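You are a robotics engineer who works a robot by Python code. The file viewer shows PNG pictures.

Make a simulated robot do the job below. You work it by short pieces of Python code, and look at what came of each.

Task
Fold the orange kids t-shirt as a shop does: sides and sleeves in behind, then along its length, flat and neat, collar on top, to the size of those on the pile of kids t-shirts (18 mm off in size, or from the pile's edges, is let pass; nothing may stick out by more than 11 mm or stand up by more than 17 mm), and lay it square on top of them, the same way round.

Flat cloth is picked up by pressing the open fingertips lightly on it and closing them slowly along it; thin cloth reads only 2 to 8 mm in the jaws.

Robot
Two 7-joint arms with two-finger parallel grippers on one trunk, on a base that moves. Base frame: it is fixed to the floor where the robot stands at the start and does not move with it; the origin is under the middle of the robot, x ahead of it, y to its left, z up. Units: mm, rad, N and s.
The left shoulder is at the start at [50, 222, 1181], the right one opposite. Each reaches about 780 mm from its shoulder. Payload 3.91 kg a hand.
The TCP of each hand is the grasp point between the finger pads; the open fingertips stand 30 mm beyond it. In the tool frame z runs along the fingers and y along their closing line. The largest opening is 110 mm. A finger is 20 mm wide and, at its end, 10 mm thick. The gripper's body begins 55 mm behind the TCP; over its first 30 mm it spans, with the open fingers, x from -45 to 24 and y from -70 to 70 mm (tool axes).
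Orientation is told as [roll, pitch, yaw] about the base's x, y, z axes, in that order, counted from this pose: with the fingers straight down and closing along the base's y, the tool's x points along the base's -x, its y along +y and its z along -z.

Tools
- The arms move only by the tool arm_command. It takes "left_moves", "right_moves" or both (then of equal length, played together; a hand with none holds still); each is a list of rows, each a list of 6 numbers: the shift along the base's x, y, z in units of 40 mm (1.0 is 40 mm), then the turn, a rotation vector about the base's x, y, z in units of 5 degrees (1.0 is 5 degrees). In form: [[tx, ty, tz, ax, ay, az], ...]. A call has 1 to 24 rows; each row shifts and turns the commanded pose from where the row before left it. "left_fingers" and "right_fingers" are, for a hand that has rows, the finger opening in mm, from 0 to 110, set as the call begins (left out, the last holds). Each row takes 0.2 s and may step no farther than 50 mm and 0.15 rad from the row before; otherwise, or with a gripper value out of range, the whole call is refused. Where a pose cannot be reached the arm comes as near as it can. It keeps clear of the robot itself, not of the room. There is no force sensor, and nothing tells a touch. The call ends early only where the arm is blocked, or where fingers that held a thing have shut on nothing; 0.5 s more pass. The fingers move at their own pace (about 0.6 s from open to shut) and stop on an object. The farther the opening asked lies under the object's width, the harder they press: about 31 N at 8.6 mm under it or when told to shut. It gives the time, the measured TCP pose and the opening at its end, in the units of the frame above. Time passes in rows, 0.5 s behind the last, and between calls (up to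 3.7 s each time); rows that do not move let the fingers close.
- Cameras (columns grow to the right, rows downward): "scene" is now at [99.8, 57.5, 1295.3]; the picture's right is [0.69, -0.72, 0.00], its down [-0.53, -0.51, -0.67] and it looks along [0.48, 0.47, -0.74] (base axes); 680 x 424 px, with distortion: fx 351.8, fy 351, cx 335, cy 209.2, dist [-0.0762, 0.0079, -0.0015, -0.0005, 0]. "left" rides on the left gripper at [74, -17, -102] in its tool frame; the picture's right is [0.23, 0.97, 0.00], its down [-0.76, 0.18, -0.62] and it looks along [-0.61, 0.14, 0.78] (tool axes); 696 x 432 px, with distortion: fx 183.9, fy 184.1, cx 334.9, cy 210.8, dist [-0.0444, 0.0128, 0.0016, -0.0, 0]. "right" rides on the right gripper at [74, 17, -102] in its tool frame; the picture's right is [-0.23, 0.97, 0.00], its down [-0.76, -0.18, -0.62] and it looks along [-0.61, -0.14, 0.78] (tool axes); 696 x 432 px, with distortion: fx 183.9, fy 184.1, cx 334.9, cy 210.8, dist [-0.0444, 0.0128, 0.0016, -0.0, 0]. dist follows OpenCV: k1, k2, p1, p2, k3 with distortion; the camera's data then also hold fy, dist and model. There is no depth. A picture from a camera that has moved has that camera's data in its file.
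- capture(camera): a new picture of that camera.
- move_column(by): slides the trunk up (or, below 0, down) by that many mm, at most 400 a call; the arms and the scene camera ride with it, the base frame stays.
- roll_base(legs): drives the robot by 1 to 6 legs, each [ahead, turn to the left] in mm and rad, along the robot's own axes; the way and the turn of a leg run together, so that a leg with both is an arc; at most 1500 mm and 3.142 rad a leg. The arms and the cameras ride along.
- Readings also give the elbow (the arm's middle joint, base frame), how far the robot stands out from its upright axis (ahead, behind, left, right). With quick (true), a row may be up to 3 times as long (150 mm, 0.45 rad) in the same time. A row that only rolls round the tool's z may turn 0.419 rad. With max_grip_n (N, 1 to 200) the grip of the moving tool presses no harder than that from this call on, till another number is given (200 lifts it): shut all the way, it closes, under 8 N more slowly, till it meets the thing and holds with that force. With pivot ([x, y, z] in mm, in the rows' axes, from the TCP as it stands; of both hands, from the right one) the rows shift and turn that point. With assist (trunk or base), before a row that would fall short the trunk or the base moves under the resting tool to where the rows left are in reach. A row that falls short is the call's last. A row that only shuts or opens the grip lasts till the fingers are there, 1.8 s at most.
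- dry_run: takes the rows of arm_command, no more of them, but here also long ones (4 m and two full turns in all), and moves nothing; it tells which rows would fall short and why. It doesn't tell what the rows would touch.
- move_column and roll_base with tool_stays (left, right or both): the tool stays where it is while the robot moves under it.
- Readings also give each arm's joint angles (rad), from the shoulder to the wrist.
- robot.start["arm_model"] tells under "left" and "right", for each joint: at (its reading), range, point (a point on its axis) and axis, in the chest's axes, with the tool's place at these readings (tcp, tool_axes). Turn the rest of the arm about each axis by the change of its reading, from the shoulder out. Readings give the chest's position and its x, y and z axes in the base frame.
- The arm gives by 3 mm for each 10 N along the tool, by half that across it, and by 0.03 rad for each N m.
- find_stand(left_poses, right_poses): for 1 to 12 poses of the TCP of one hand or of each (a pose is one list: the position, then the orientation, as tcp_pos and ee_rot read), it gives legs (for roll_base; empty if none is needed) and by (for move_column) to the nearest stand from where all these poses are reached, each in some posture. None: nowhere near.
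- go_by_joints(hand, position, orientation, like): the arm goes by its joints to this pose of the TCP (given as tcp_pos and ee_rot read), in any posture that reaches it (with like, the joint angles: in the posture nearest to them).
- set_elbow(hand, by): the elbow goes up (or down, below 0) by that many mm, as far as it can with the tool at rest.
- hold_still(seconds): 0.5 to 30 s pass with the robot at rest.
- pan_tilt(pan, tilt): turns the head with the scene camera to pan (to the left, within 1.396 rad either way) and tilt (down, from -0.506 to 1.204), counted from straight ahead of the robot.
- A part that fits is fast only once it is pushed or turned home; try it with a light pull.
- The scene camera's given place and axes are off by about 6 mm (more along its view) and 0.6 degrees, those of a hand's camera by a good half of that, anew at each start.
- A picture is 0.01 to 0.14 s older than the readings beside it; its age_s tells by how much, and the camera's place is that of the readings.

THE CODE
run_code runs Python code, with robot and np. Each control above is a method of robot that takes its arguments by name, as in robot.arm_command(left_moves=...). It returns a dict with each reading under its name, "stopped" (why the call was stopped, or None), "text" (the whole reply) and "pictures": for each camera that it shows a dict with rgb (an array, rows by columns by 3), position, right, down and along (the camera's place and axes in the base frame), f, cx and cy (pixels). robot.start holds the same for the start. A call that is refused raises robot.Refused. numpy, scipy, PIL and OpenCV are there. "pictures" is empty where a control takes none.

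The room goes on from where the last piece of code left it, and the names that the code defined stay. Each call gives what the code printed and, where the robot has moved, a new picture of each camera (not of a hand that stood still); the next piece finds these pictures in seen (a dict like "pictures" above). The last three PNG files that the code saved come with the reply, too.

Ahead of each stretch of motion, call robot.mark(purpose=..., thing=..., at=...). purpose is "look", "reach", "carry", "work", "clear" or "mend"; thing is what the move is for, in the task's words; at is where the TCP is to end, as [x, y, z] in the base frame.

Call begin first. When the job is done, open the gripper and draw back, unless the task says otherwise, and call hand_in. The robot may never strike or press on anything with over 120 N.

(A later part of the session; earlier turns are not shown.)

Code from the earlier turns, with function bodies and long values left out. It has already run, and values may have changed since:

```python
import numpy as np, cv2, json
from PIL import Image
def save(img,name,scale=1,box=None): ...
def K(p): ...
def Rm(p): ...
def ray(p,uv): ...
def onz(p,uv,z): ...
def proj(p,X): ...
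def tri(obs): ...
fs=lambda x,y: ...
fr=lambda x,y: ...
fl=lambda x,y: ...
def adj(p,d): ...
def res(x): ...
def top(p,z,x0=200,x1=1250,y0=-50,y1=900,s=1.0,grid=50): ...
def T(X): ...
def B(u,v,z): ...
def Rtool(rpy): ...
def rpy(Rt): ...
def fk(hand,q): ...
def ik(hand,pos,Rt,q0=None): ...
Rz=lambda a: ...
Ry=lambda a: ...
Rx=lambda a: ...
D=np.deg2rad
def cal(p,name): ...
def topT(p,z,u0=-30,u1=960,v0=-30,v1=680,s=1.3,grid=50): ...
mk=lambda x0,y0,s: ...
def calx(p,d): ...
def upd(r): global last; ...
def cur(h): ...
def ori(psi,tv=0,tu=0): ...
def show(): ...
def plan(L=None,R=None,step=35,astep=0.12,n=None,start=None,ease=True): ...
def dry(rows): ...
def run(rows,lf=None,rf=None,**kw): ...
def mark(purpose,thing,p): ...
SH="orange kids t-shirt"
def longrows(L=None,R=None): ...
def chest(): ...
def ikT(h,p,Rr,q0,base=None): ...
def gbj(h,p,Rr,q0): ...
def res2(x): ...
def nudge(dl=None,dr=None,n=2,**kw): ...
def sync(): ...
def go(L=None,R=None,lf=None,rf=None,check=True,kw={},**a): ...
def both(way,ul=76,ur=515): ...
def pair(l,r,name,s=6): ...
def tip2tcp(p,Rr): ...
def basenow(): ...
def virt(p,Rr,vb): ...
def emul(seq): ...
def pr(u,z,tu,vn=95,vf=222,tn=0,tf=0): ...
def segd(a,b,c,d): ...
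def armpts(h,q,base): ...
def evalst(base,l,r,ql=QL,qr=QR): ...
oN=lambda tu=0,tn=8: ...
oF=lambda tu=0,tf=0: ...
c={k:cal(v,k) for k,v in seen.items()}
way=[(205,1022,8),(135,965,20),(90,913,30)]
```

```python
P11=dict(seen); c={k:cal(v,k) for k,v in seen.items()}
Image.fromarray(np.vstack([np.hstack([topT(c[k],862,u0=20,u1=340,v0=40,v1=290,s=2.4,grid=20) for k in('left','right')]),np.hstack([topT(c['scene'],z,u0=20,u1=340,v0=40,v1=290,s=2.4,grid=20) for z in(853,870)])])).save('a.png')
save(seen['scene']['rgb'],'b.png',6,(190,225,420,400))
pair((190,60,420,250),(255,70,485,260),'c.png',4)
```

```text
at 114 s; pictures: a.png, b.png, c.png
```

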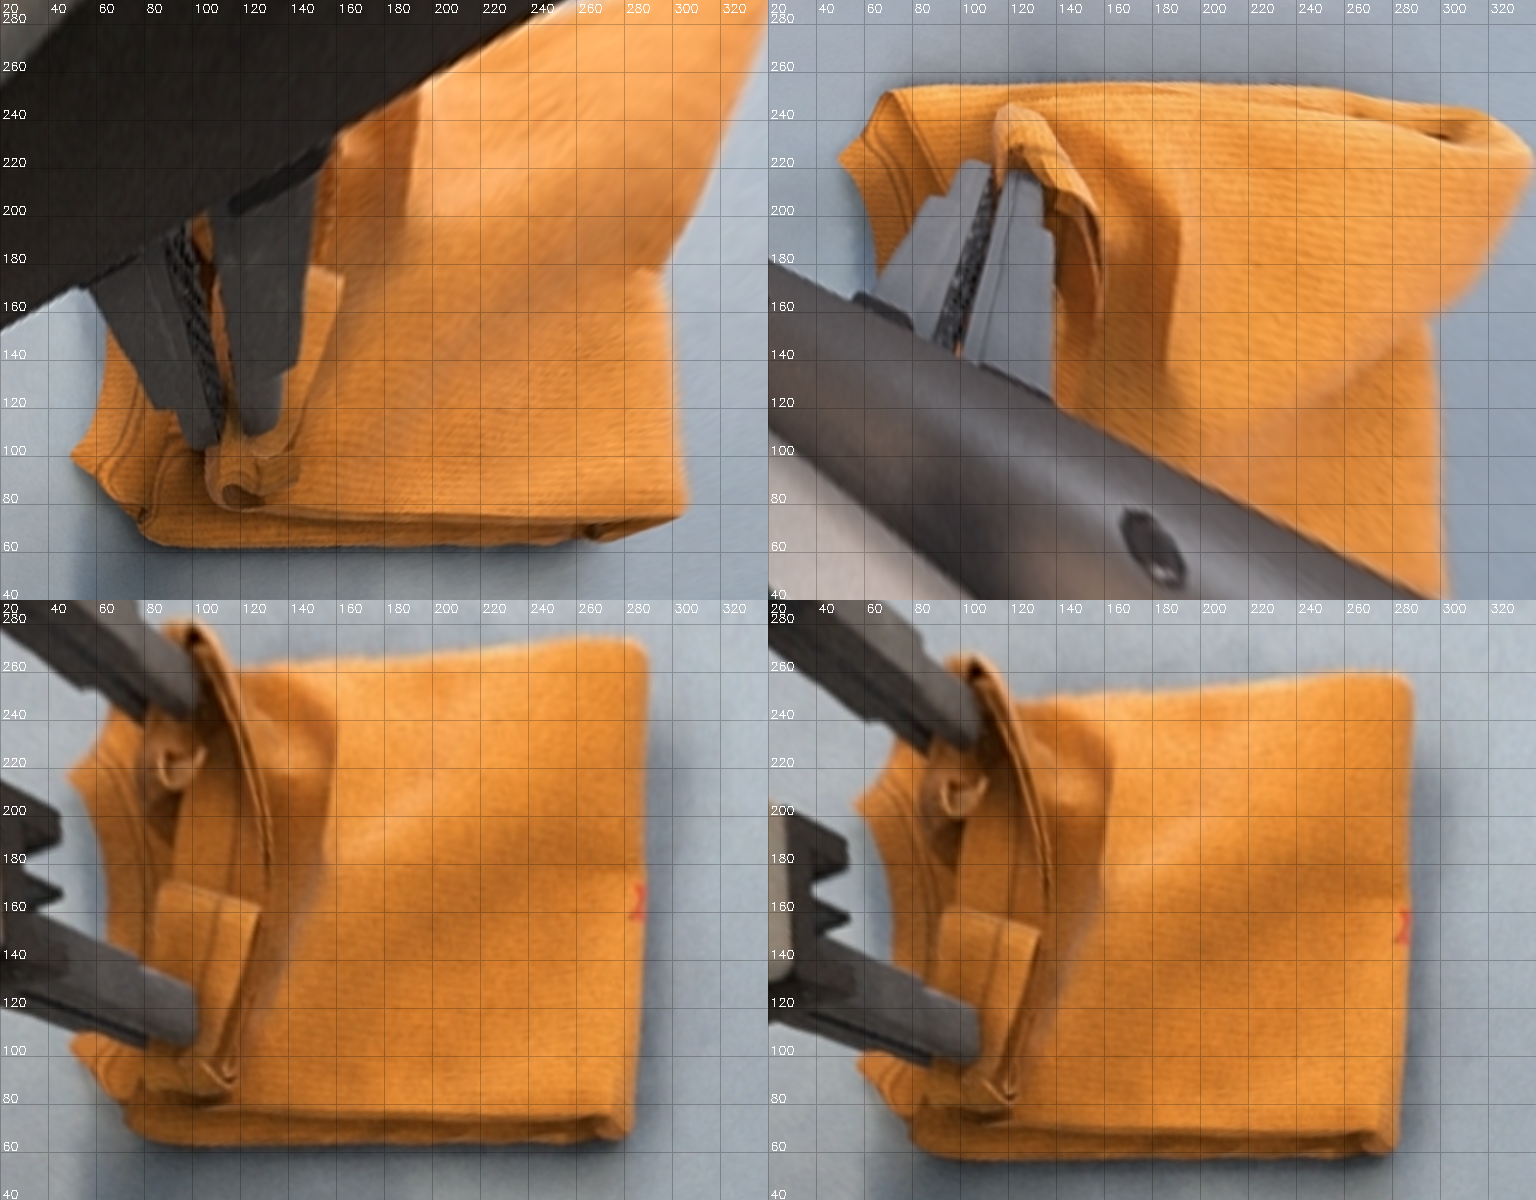

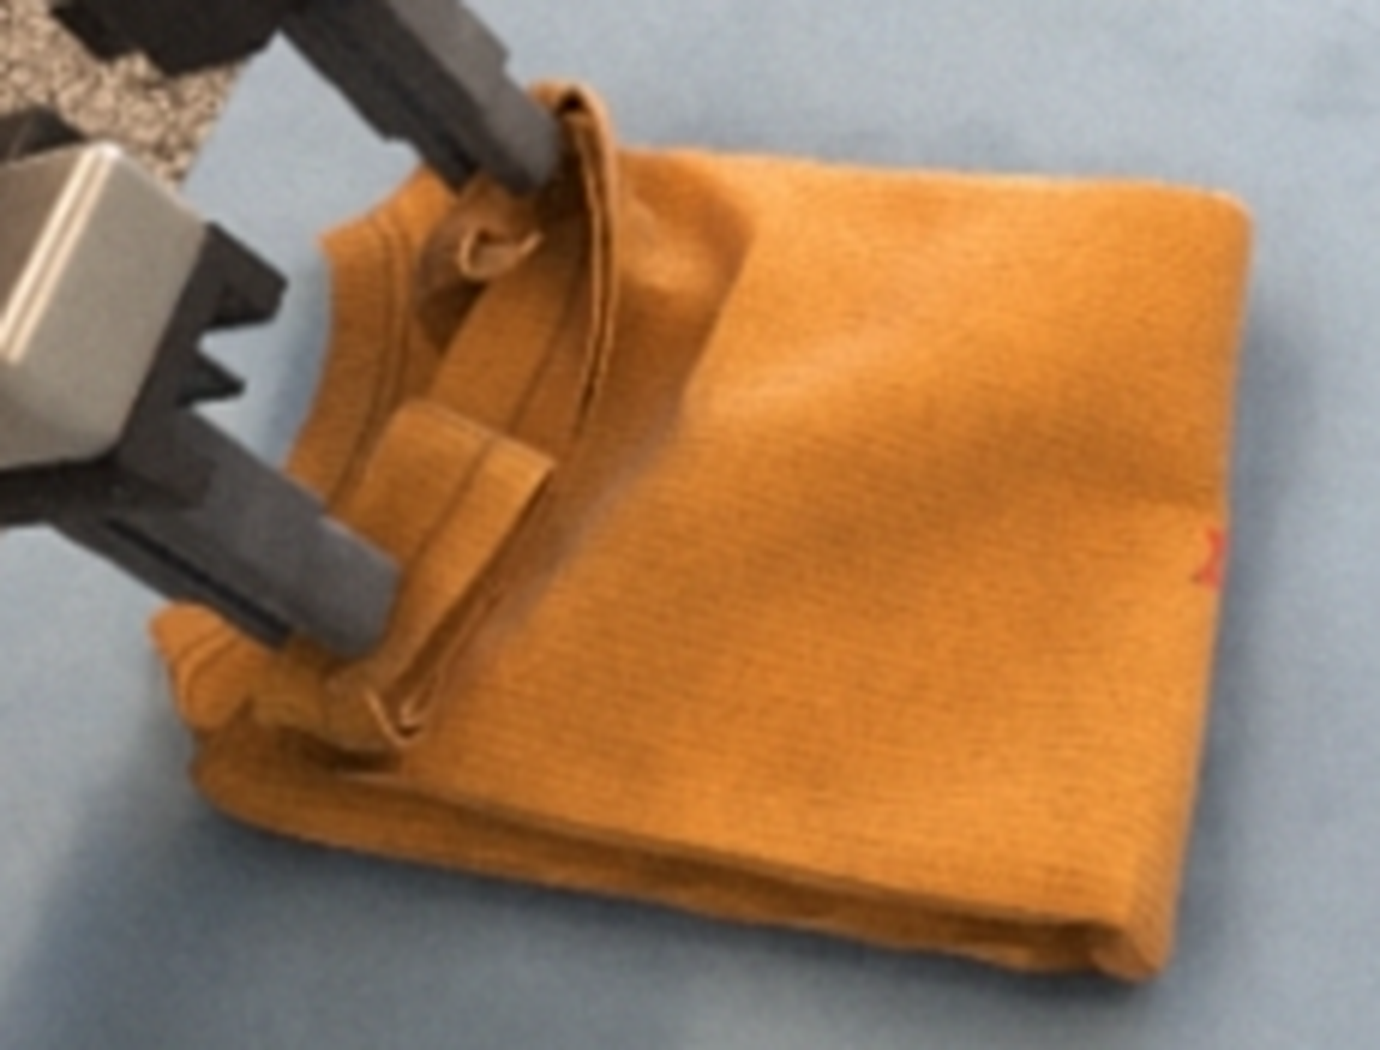

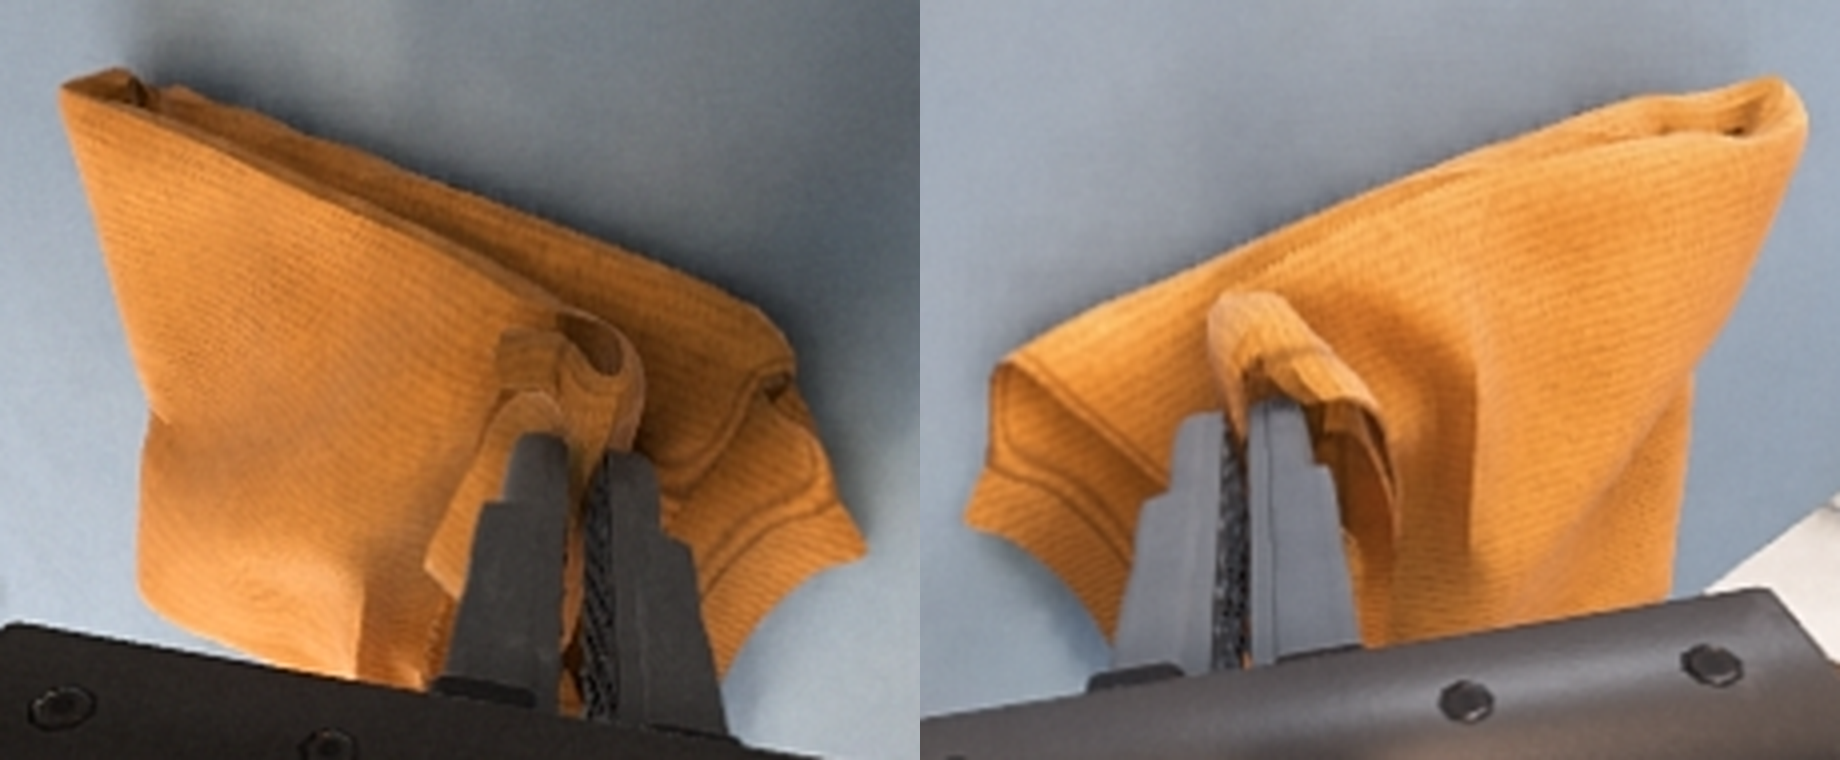

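```python
mark("work",SH,(99,223,912))
print(go(L=[((135,95,975),oN(20,6)),((205,95,1025),oN(10,6)),((152,94,968),oN(20,6)),((108,93,912),oN(30,6))],R=[((135,223,975),oF(20)),((205,223,1025),oF(10)),((147,223,968),oF(20)),((99,223,911),oF(30))],step=19)); show()
p=robot.capture(camera='scene')['pictures']['scene']
Image.fromarray(np.hstack([topT(cal(p,'scene'),z,u0=20,u1=340,v0=40,v1=290,s=2.4,grid=20) for z in(853,870)])).save('a.png')
```

```text
dry(20): every row is in reach
True
left [107.7  93.1 912. ] z [ 0.5   0.1  -0.86] x [ 0.01 -0.99 -0.11] w 6.2 q [ 1.14  0.55 -1.4   1.86  1.53 -1.18  0.66] el [-170. -149. 1072.]
right [ 99.2 222.8 911.1] z [ 0.5  -0.   -0.87] x [ 0.  1. -0.] w 3.9 q [ 1.48 -0.06 -1.83  0.87  1.6  -1.84 -1.69] el [ 279.  170. 1146.]
base [ 289.9 -220.6] 119.6 chest z 1179.5 t 118.5
at 118 s; pictures: scene, right, left, a.png
```

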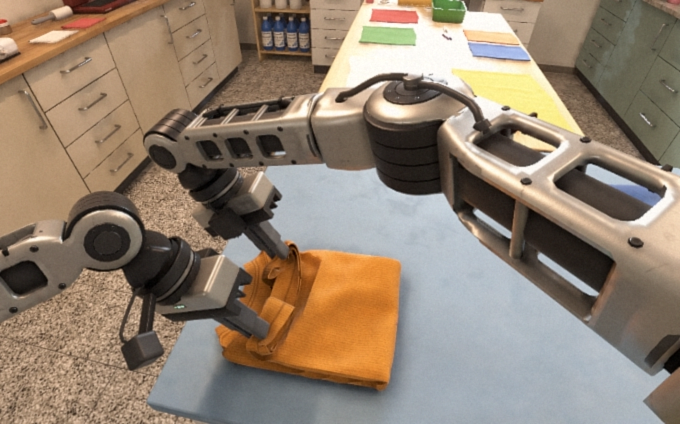

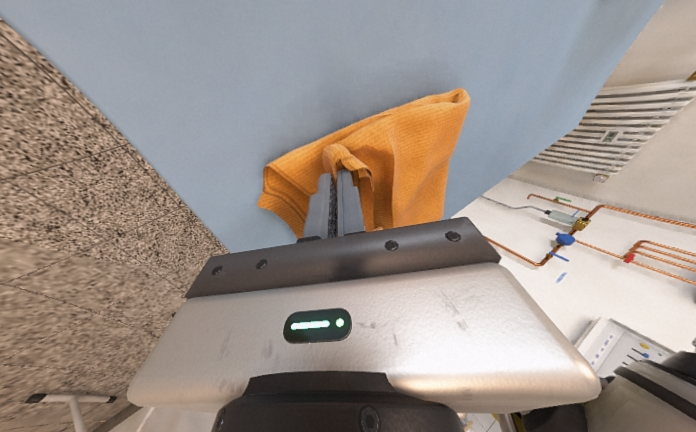

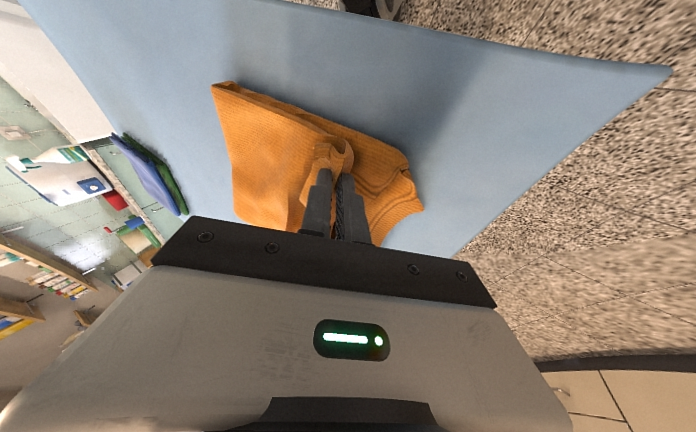

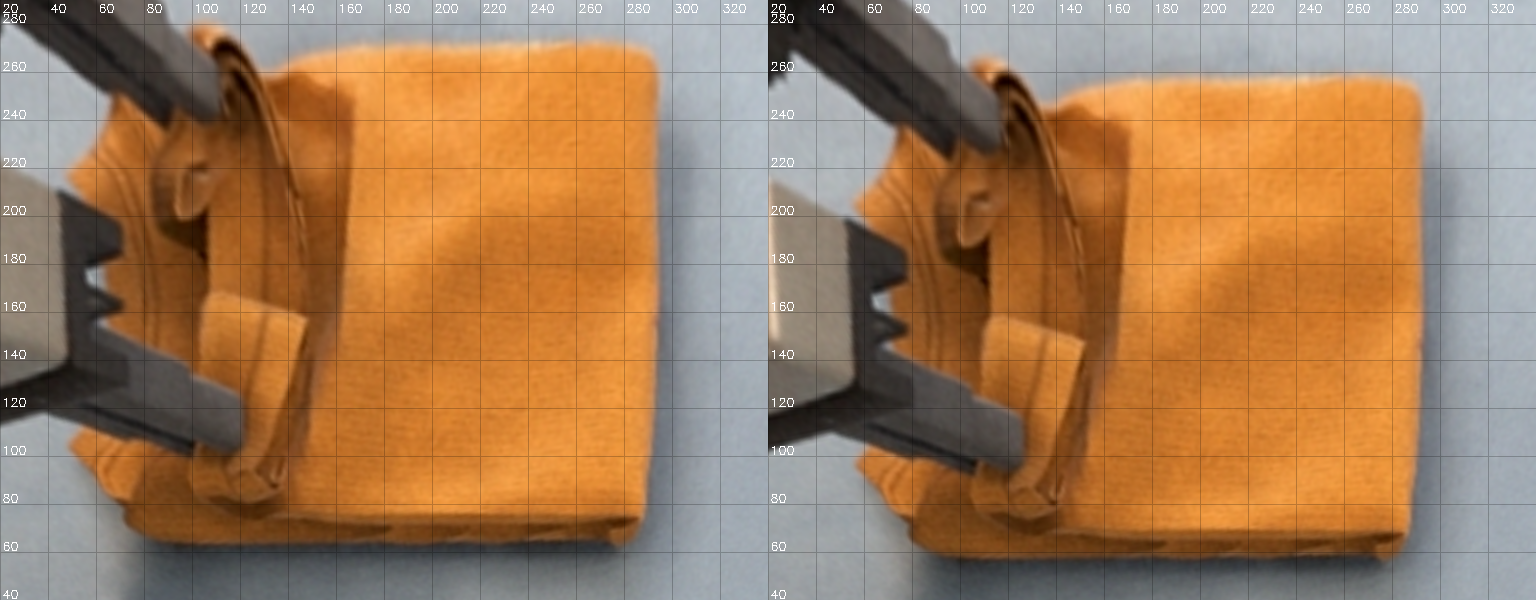

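```python
mark("clear",SH,(40,223,915))
print(go(L=[((114,93,920),oN(25,6)),((128,93,921),oN(14,6))],R=[((106,223,921),oF(25)),((122,223,923),oF(14))],lf=64,rf=64,n=4)); show()
p=robot.capture(camera='scene')['pictures']['scene']; save(p['rgb'],'b.png',6,(190,225,420,400))
```

```text
dry(4): every row is in reach
True
left [127.4  93.7 921.5] z [ 0.24  0.1  -0.96] x [-0.   -0.99 -0.1 ] w 64.2 q [ 1.26  0.39 -1.5   1.91  1.34 -1.35  0.96] el [-147. -103. 1098.]
right [122.3 222.4 923.7] z [ 0.24  0.   -0.97] x [0.01 1.   0.  ] w 64.4 q [ 1.53  0.26 -1.76  1.34  1.58 -1.61 -1.52] el [ 360.  214. 1166.]
base [ 289.9 -220.6] 119.6 chest z 1182.0 t 119.8
at 120 s; pictures: scene, right, left, b.png
```

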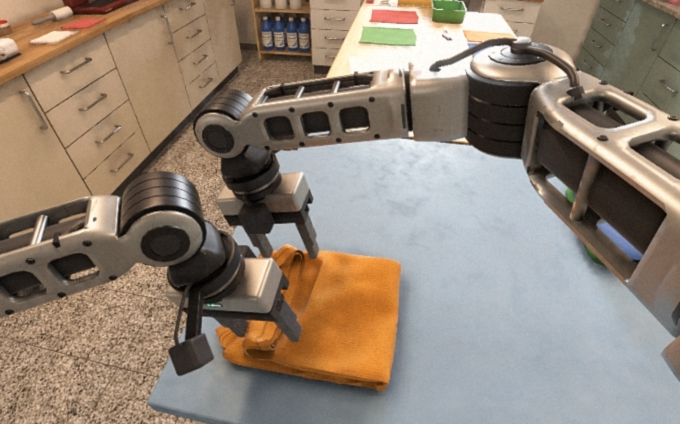

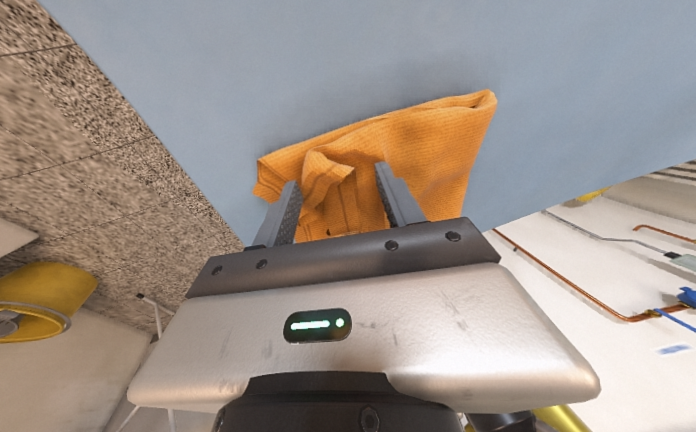

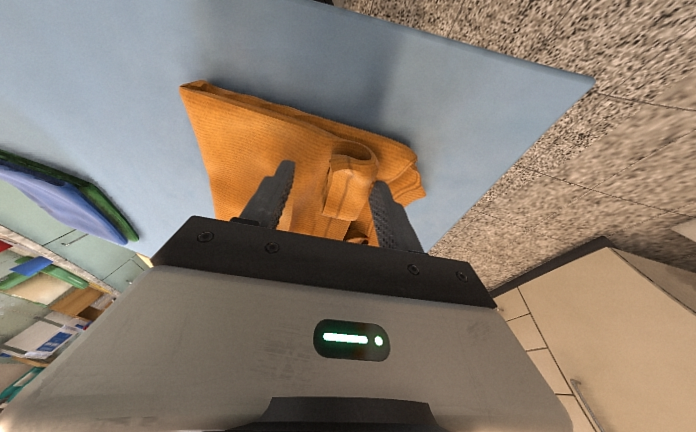

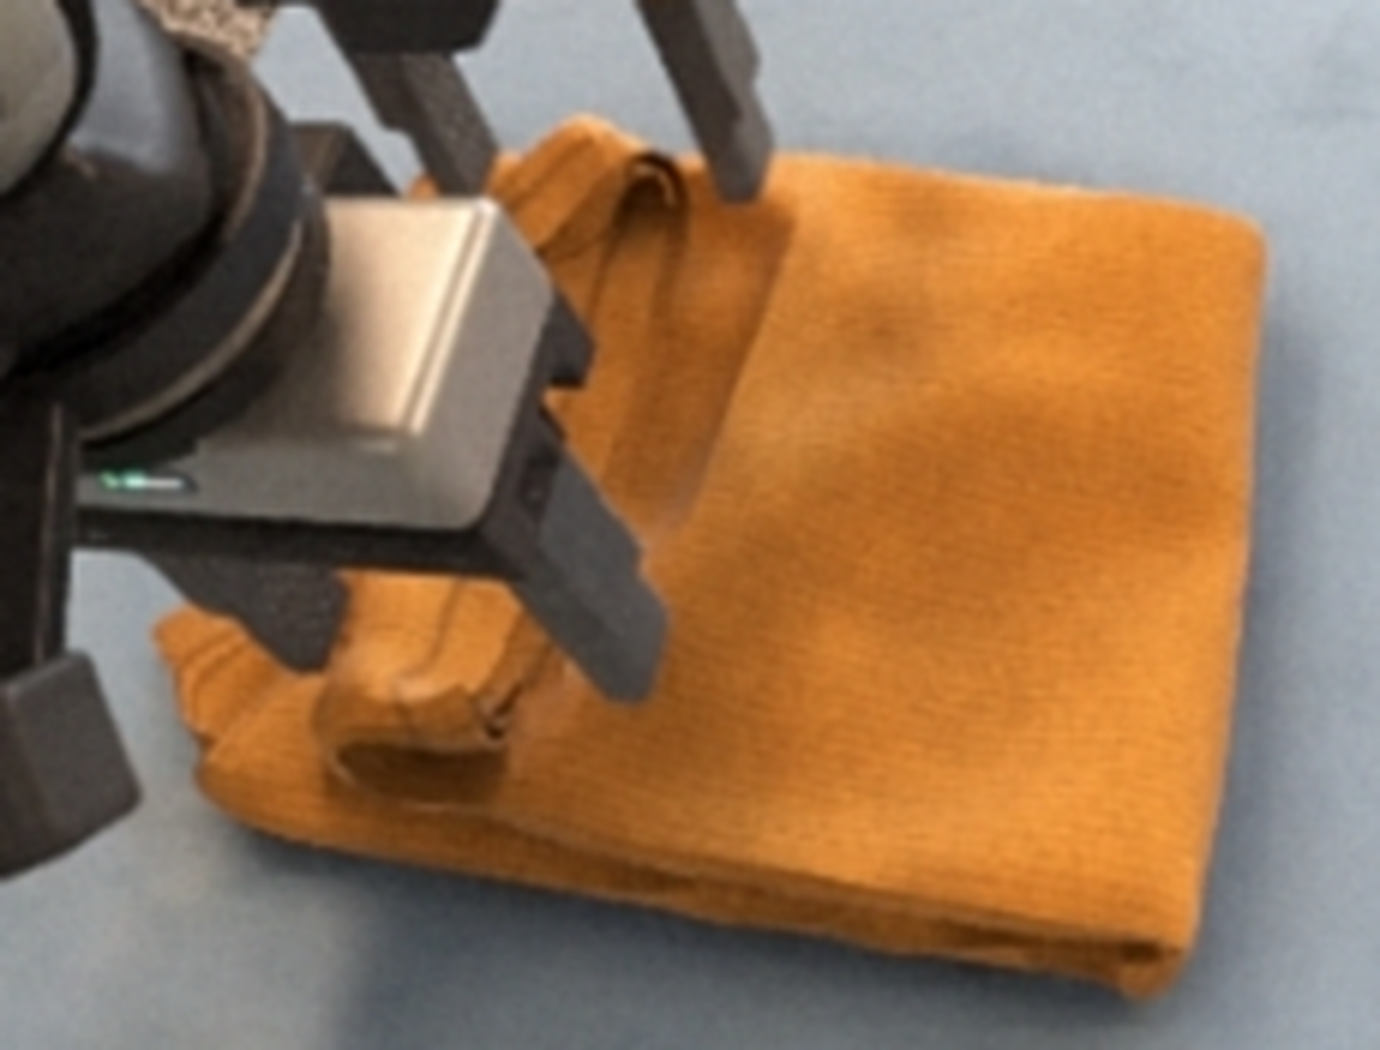

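```python
mark("work","hem of the orange kids t-shirt",(20,215,911))
print(go(L=[((131,97,914),oN(-8,6)),((85,97,912),None),((22,97,909),None)],R=[((127,221,918),oF(-8)),((83,221,915),None),((20,221,910),None)],step=11)); show()
p=robot.capture(camera='scene')['pictures']['scene']; save(p['rgb'],'b.png',6,(190,225,420,400))
```

```text
dry(16): every row is in reach
True
left [ 22.2  97.2 908.9] z [-0.14  0.1  -0.98] x [ 0.   -0.99 -0.1 ] w 64.2 q [ 1.4   0.47 -1.66  1.89  1.2  -1.52  0.93] el [-165. -113. 1130.]
right [ 20.2 220.6 909.7] z [-0.14 -0.   -0.99] x [ 0.  1. -0.] w 64.4 q [ 1.44  0.15 -1.66  1.19  1.5  -1.29 -1.57] el [ 331.  201. 1140.]
base [ 289.9 -220.6] 119.6 chest z 1179.1 t 123.5
at 124 s; pictures: scene, right, left, b.png
```

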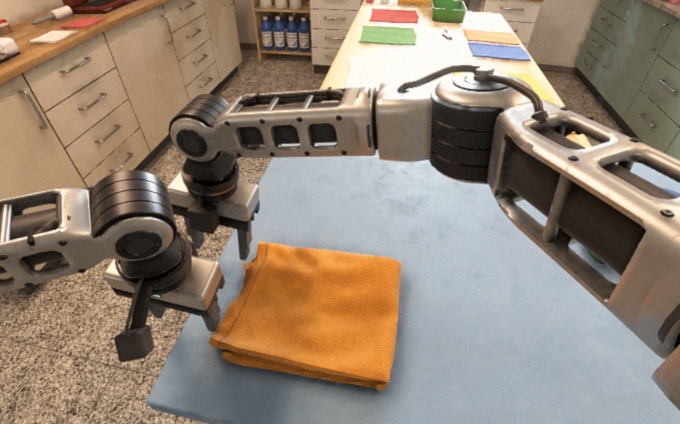

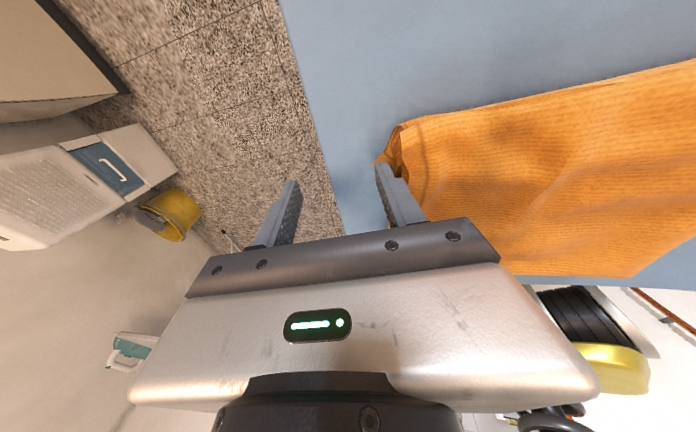

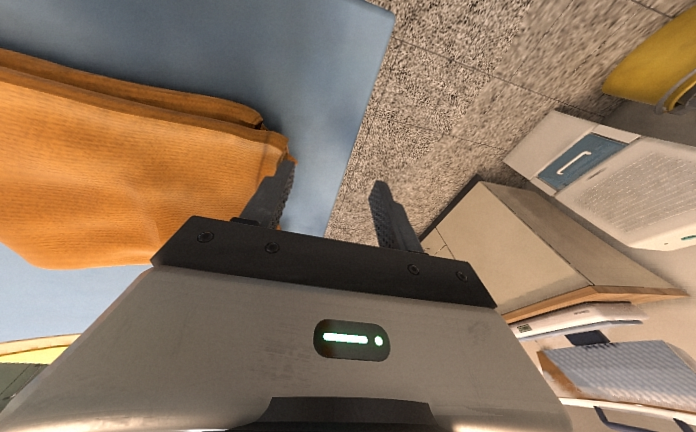

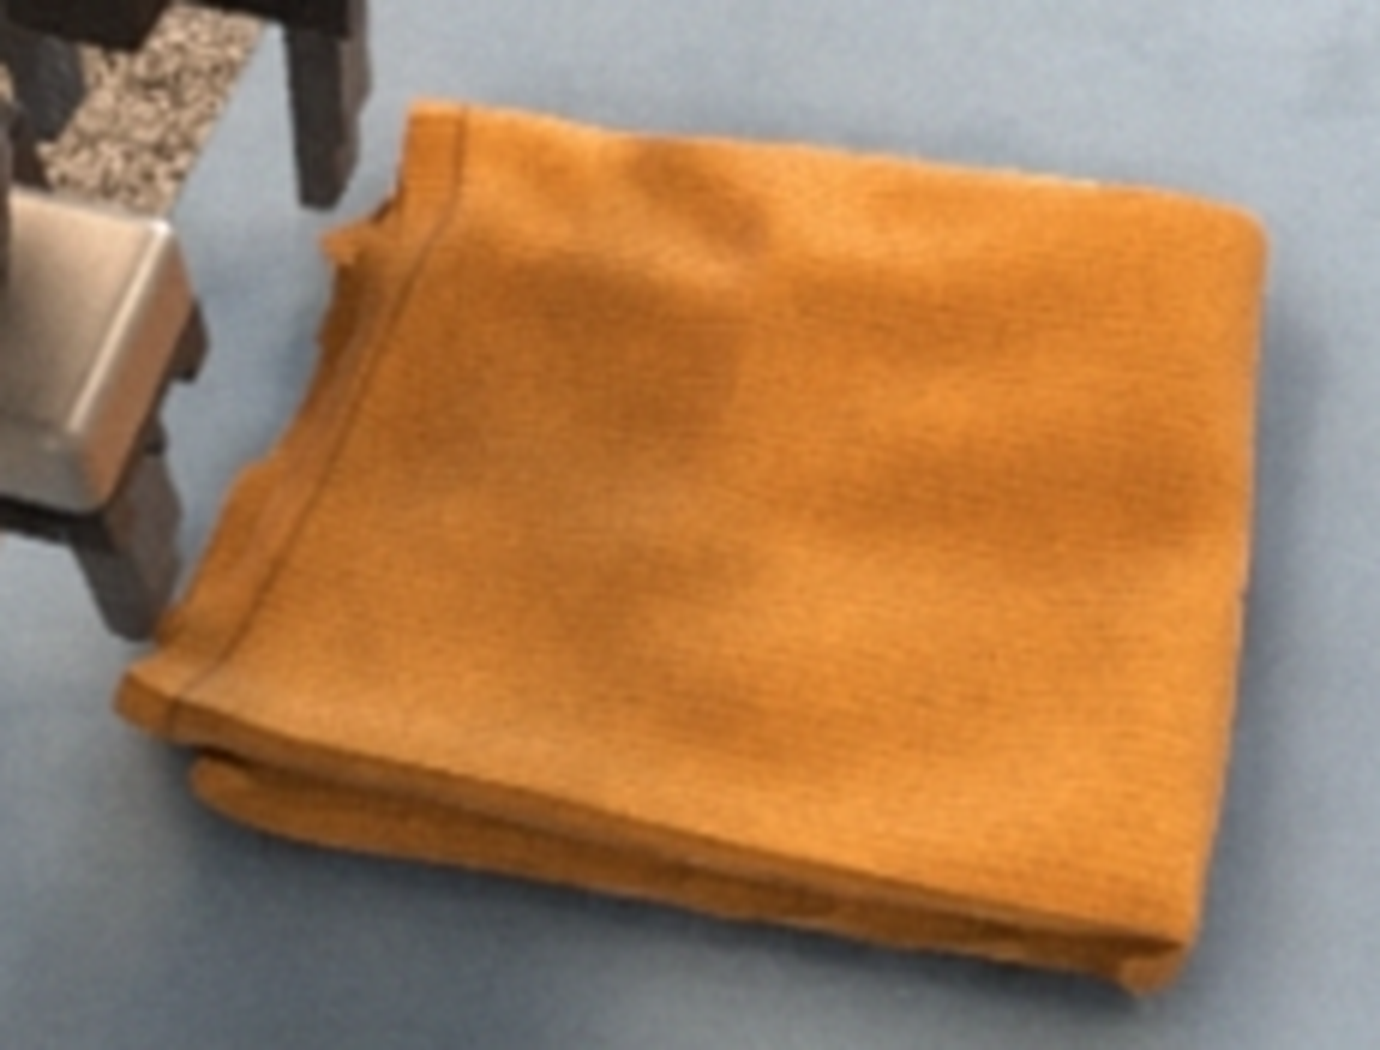

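```python
P12=dict(seen); c={k:cal(v,k) for k,v in seen.items()}
Image.fromarray(np.vstack([np.hstack([topT(c[k],868,u0=20,u1=340,v0=40,v1=290,s=2.4,grid=20) for k in('left','right')]),np.hstack([topT(c['scene'],z,u0=20,u1=340,v0=40,v1=290,s=2.4,grid=20) for z in(853,870)])])).save('a.png')
def cl(u,z,tu,vn=98,vf=222,tn=0,tf=0): return ((u,vn,z),ori(90,tn,tu)),((u,vf,z),ori(270,tf,tu))
for base in [(290,-150,120),(200,-150,110),(100,-150,100),(0,-200,90),(-100,-200,90),(-100,-150,90),(-200,-200,80),(-250,-150,70)]:
    print(base)
    for tu in (55,70):
        print('  ',tu,evalst(base,*cl(-10,868,tu),qr=[1.8,.3,-2.0,1.4,1.8,-1.6,-2.0],ql=[1.1,.5,-1.4,1.8,1.6,-1.0,.6]))
```

```text
(290, -150, 120)
   55 e 0 91  d 148 158 158  qL [ 0.85  0.85 -1.23  1.56  2.1  -1.32 -0.09] qR [ 1.27 -0.38 -1.68  0.56  1.31 -1.99 -1.68]
   70 e 0 128  d 162 189 189  qL [ 0.78  0.78 -1.18  1.37  2.32 -1.44 -0.27] qR [ 1.34 -0.38 -1.96  0.6   1.59 -1.99 -1.67]
(200, -150, 110)
   55 e 0 67  d 135 141 141  qL [ 0.76  1.01 -1.29  1.91  2.04 -0.98  0.11] qR [ 1.3  -0.38 -1.85  0.73  1.44 -1.99 -1.66]
   70 e 0 105  d 150 168 168  qL [ 0.57  0.96 -1.13  1.75  2.29 -1.09 -0.17] qR [ 1.36 -0.38 -2.04  0.78  1.63 -1.99 -1.65]
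(100, -150, 100)
   55 e 0 38  d 125 126 126  qL [ 0.75  1.03 -1.44  2.14  1.75 -0.64  0.47] qR [ 1.34 -0.38 -2.    0.89  1.52 -1.99 -1.67]
   70 e 0 78  d 136 146 146  qL [ 0.45  1.   -1.17  2.01  2.16 -0.72 -0.02] qR [ 1.39 -0.38 -2.14  0.95  1.64 -1.99 -1.65]
(0, -200, 90)
   55 e 0 18  d 116 118 117  qL [ 0.72  0.84 -1.39  2.1   1.35 -0.58  0.96] qR [ 1.32 -0.38 -2.04  0.82  1.34 -1.99 -1.91]
   70 e 0 56  d 116 122 122  qL [ 0.49  0.84 -1.21  1.99  1.9  -0.5   0.29] qR [ 1.37 -0.38 -2.19  0.9   1.43 -1.99 -1.88]
(-100, -200, 90)
   55 e 0 0  d 121 124 121  qL [ 0.63  0.48 -1.3   1.97  1.03 -0.74  1.21] qR [ 1.52 -0.2  -2.3   1.15  1.6  -1.83 -1.81]
   70 e 0 0  d 117 124 118  qL [ 0.61  0.55 -1.36  1.89  1.45 -0.4   0.76] qR [ 1.41 -0.36 -2.47  0.9   1.62 -1.99 -1.9 ]
(-100, -150, 90)
   55 e 0 0  d 124 124 124  qL [ 0.5   0.49 -1.29  2.11  0.83 -0.8   1.32] qR [ 1.55 -0.18 -2.29  1.38  1.66 -1.83 -1.62]
   70 e 0 0  d 123 124 123  qL [ 0.41  0.56 -1.28  2.02  1.15 -0.46  0.92] qR [ 1.46 -0.34 -2.44  1.16  1.71 -1.99 -1.68]
(-200, -200, 80)
   55 e 0 0  d 117 124 117  qL [ 0.58  0.3  -1.24  1.86  0.75 -0.79  1.45] qR [ 1.56 -0.14 -2.34  1.25  1.48 -1.74 -1.91]
   70 e 0 0  d 115 124 116  qL [ 0.42  0.34 -1.16  1.81  0.97 -0.5   1.09] qR [ 1.45 -0.28 -2.46  1.05  1.44 -1.91 -1.96]
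(-250, -150, 70)
   55 e 0 0  d 118 124 118  qL [ 0.41  0.23 -1.18  1.94  0.42 -0.89  1.65] qR [ 1.6  -0.16 -2.35  1.41  1.41 -1.71 -1.88]
   70 e 0 0  d 118 124 118  qL [ 0.09  0.18 -0.92  1.89  0.6  -0.63  1.14] qR [ 1.5  -0.3  -2.47  1.24  1.39 -1.87 -1.89]
at 124 s; pictures: a.png
```

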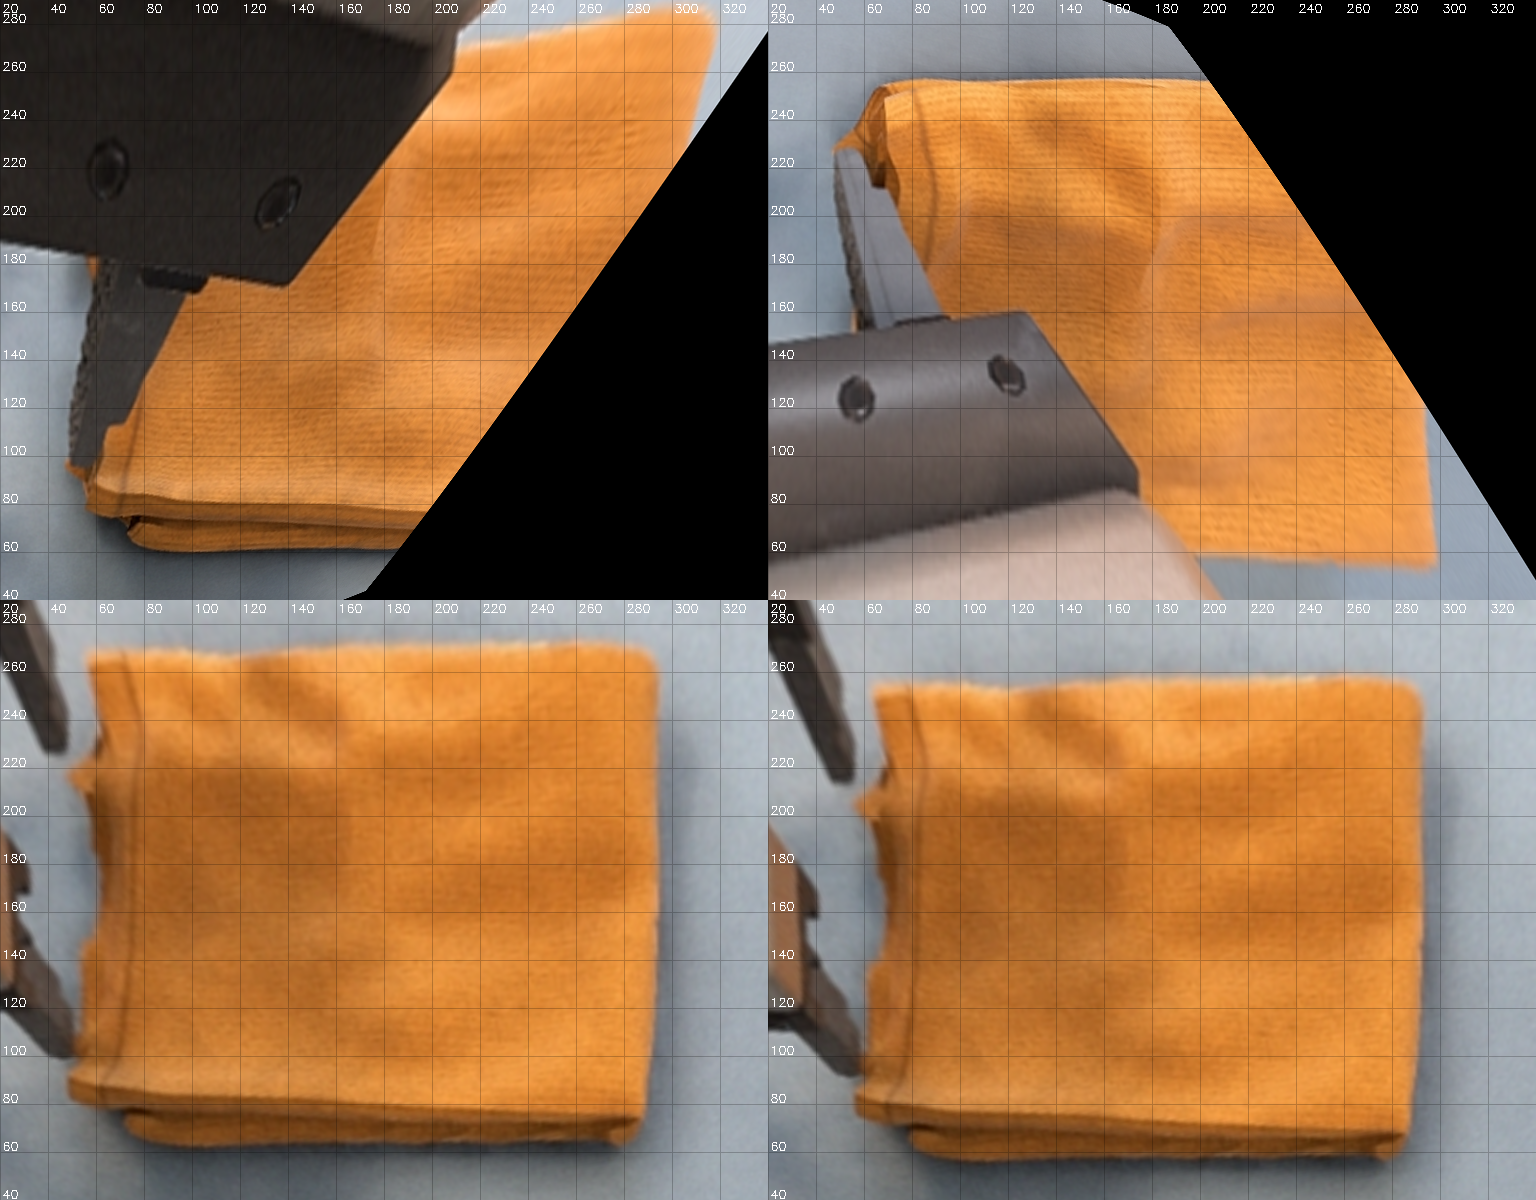

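```python
mark("work",SH,(22,221,890))
print(go(L=[((35,97,935),oN(-5,6)),((110,97,932),oN(0,5)),((122,97,912),oN(0,5)),((122,97,888),None)],R=[((35,221,935),oF(-5)),((110,221,932),oF(0)),((122,221,912),oF(0)),((122,221,887.5),None)],lf=16,rf=16,step=20)); show()
print(go(L=[((92,97,888),None)],R=[((92,221,887.5),None)],n=4,check=False)); show()
p=robot.capture(camera='scene')['pictures']['scene']
Image.fromarray(np.hstack([topT(cal(p,'scene'),z,u0=-60,u1=300,v0=40,v1=290,s=2.2,grid=20) for z in(853,870)])).save('a.png')
```

```text
dry(9): every row is in reach
True
left [122.8  97.  889.6] z [ 0.    0.09 -1.  ] x [ 0.   -1.   -0.09] w 15.9 q [ 1.31  0.27 -1.65  1.84  1.22 -1.46  1.08] el [-121.  -74. 1104.]
right [122.3 220.9 889.9] z [-0. -0. -1.] x [ 0.  1. -0.] w 15.4 q [ 1.45  0.41 -1.73  1.52  1.47 -1.36 -1.49] el [ 404.  224. 1142.]
base [ 289.9 -220.6] 119.6 chest z 1179.2 t 125.8
True
left [ 93.3  97.1 889.4] z [ 0.01  0.09 -1.  ] x [-0.   -1.   -0.09] w 15.6 q [ 1.32  0.35 -1.64  1.85  1.22 -1.43  1.01] el [-139.  -90. 1108.]
right [ 92.8 220.6 889.8] z [ 0. -0. -1.] x [ 0.  1. -0.] w 15.4 q [ 1.45  0.3  -1.73  1.39  1.49 -1.36 -1.52] el [ 373.  216. 1143.]
base [ 289.9 -220.6] 119.6 chest z 1181.4 t 127.0
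at 127 s; pictures: scene, right, left, a.png
```

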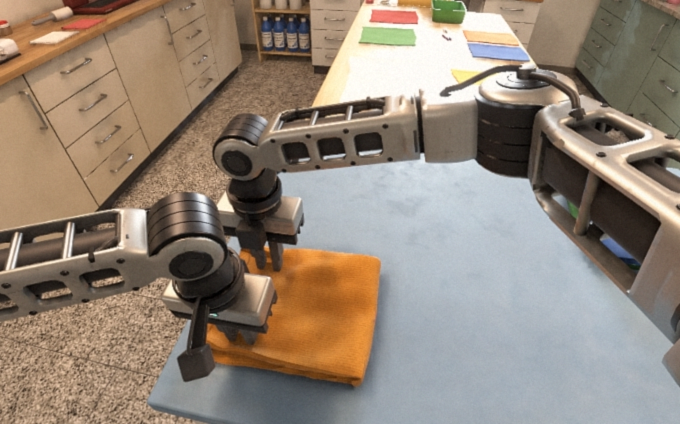

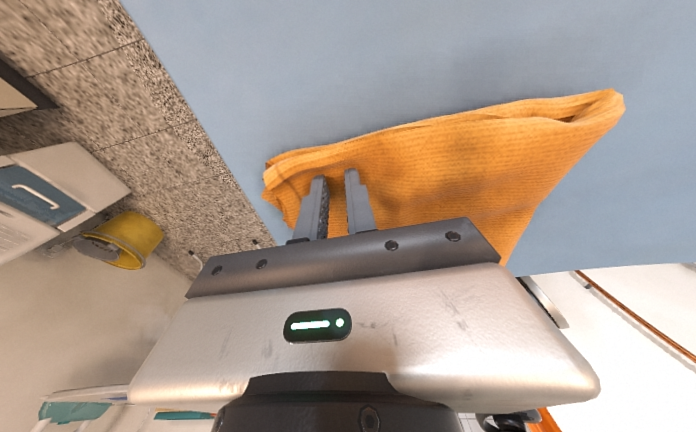

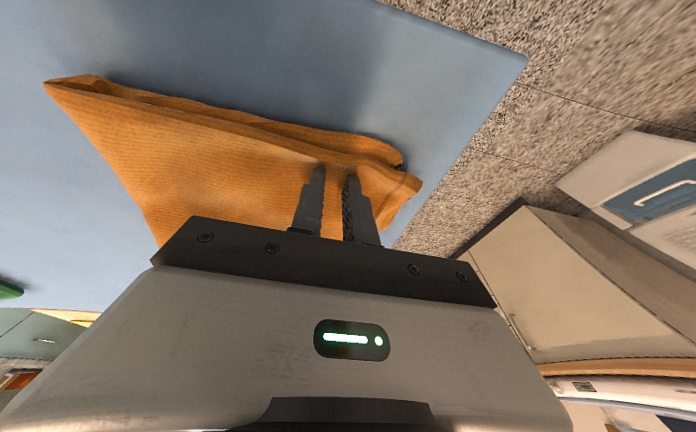

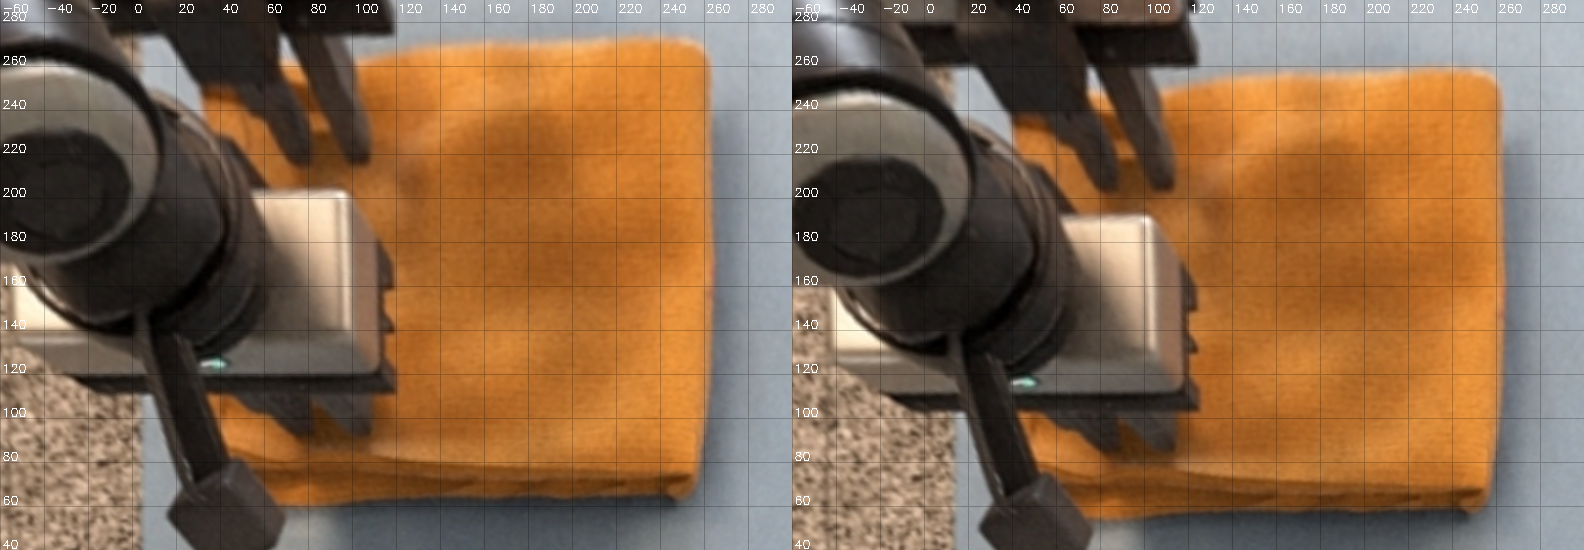

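```python
print(go(L=[((24,97,888),None)],R=[((24,221,887.5),None)],step=11)); show()
mark("clear",SH,(10,221,990))
print(go(L=[((24,97,925),None),((-20,70,1000),oN(10,5))],R=[((24,221,925),None),((20,215,1000),oF(0))],step=25)); show()
```

```text
dry(8): every row is in reach
True
left [ 25.8  96.7 889.4] z [ 0.01  0.09 -1.  ] x [-0.   -1.   -0.09] w 15.6 q [ 1.35  0.52 -1.64  1.85  1.27 -1.39  0.83] el [-173. -127. 1118.]
right [ 24.5 220.4 890.1] z [ 0. -0. -1.] x [ 0.  1. -0.] w 15.4 q [ 1.43  0.05 -1.69  1.03  1.52 -1.39 -1.63] el [ 304.  185. 1134.]
base [ 289.9 -220.6] 119.6 chest z 1179.1 t 133.0
dry(7): every row is in reach
True
left [ -19.6   70.  1000.1] z [ 0.17  0.08 -0.98] x [-0.   -1.   -0.09] w 15.9 q [ 1.48  0.77 -1.43  1.94  1.62 -1.49  0.64] el [-209. -188. 1160.]
right [  19.7  214.2 1000.1] z [-0. -0. -1.] x [ 0.  1. -0.] w 15.4 q [ 1.62  0.06 -1.61  1.1   1.63 -1.56 -1.58] el [ 308.  190. 1192.]
base [ 289.9 -220.6] 119.6 chest z 1178.1 t 134.8
at 135 s; pictures: scene, right, left
```

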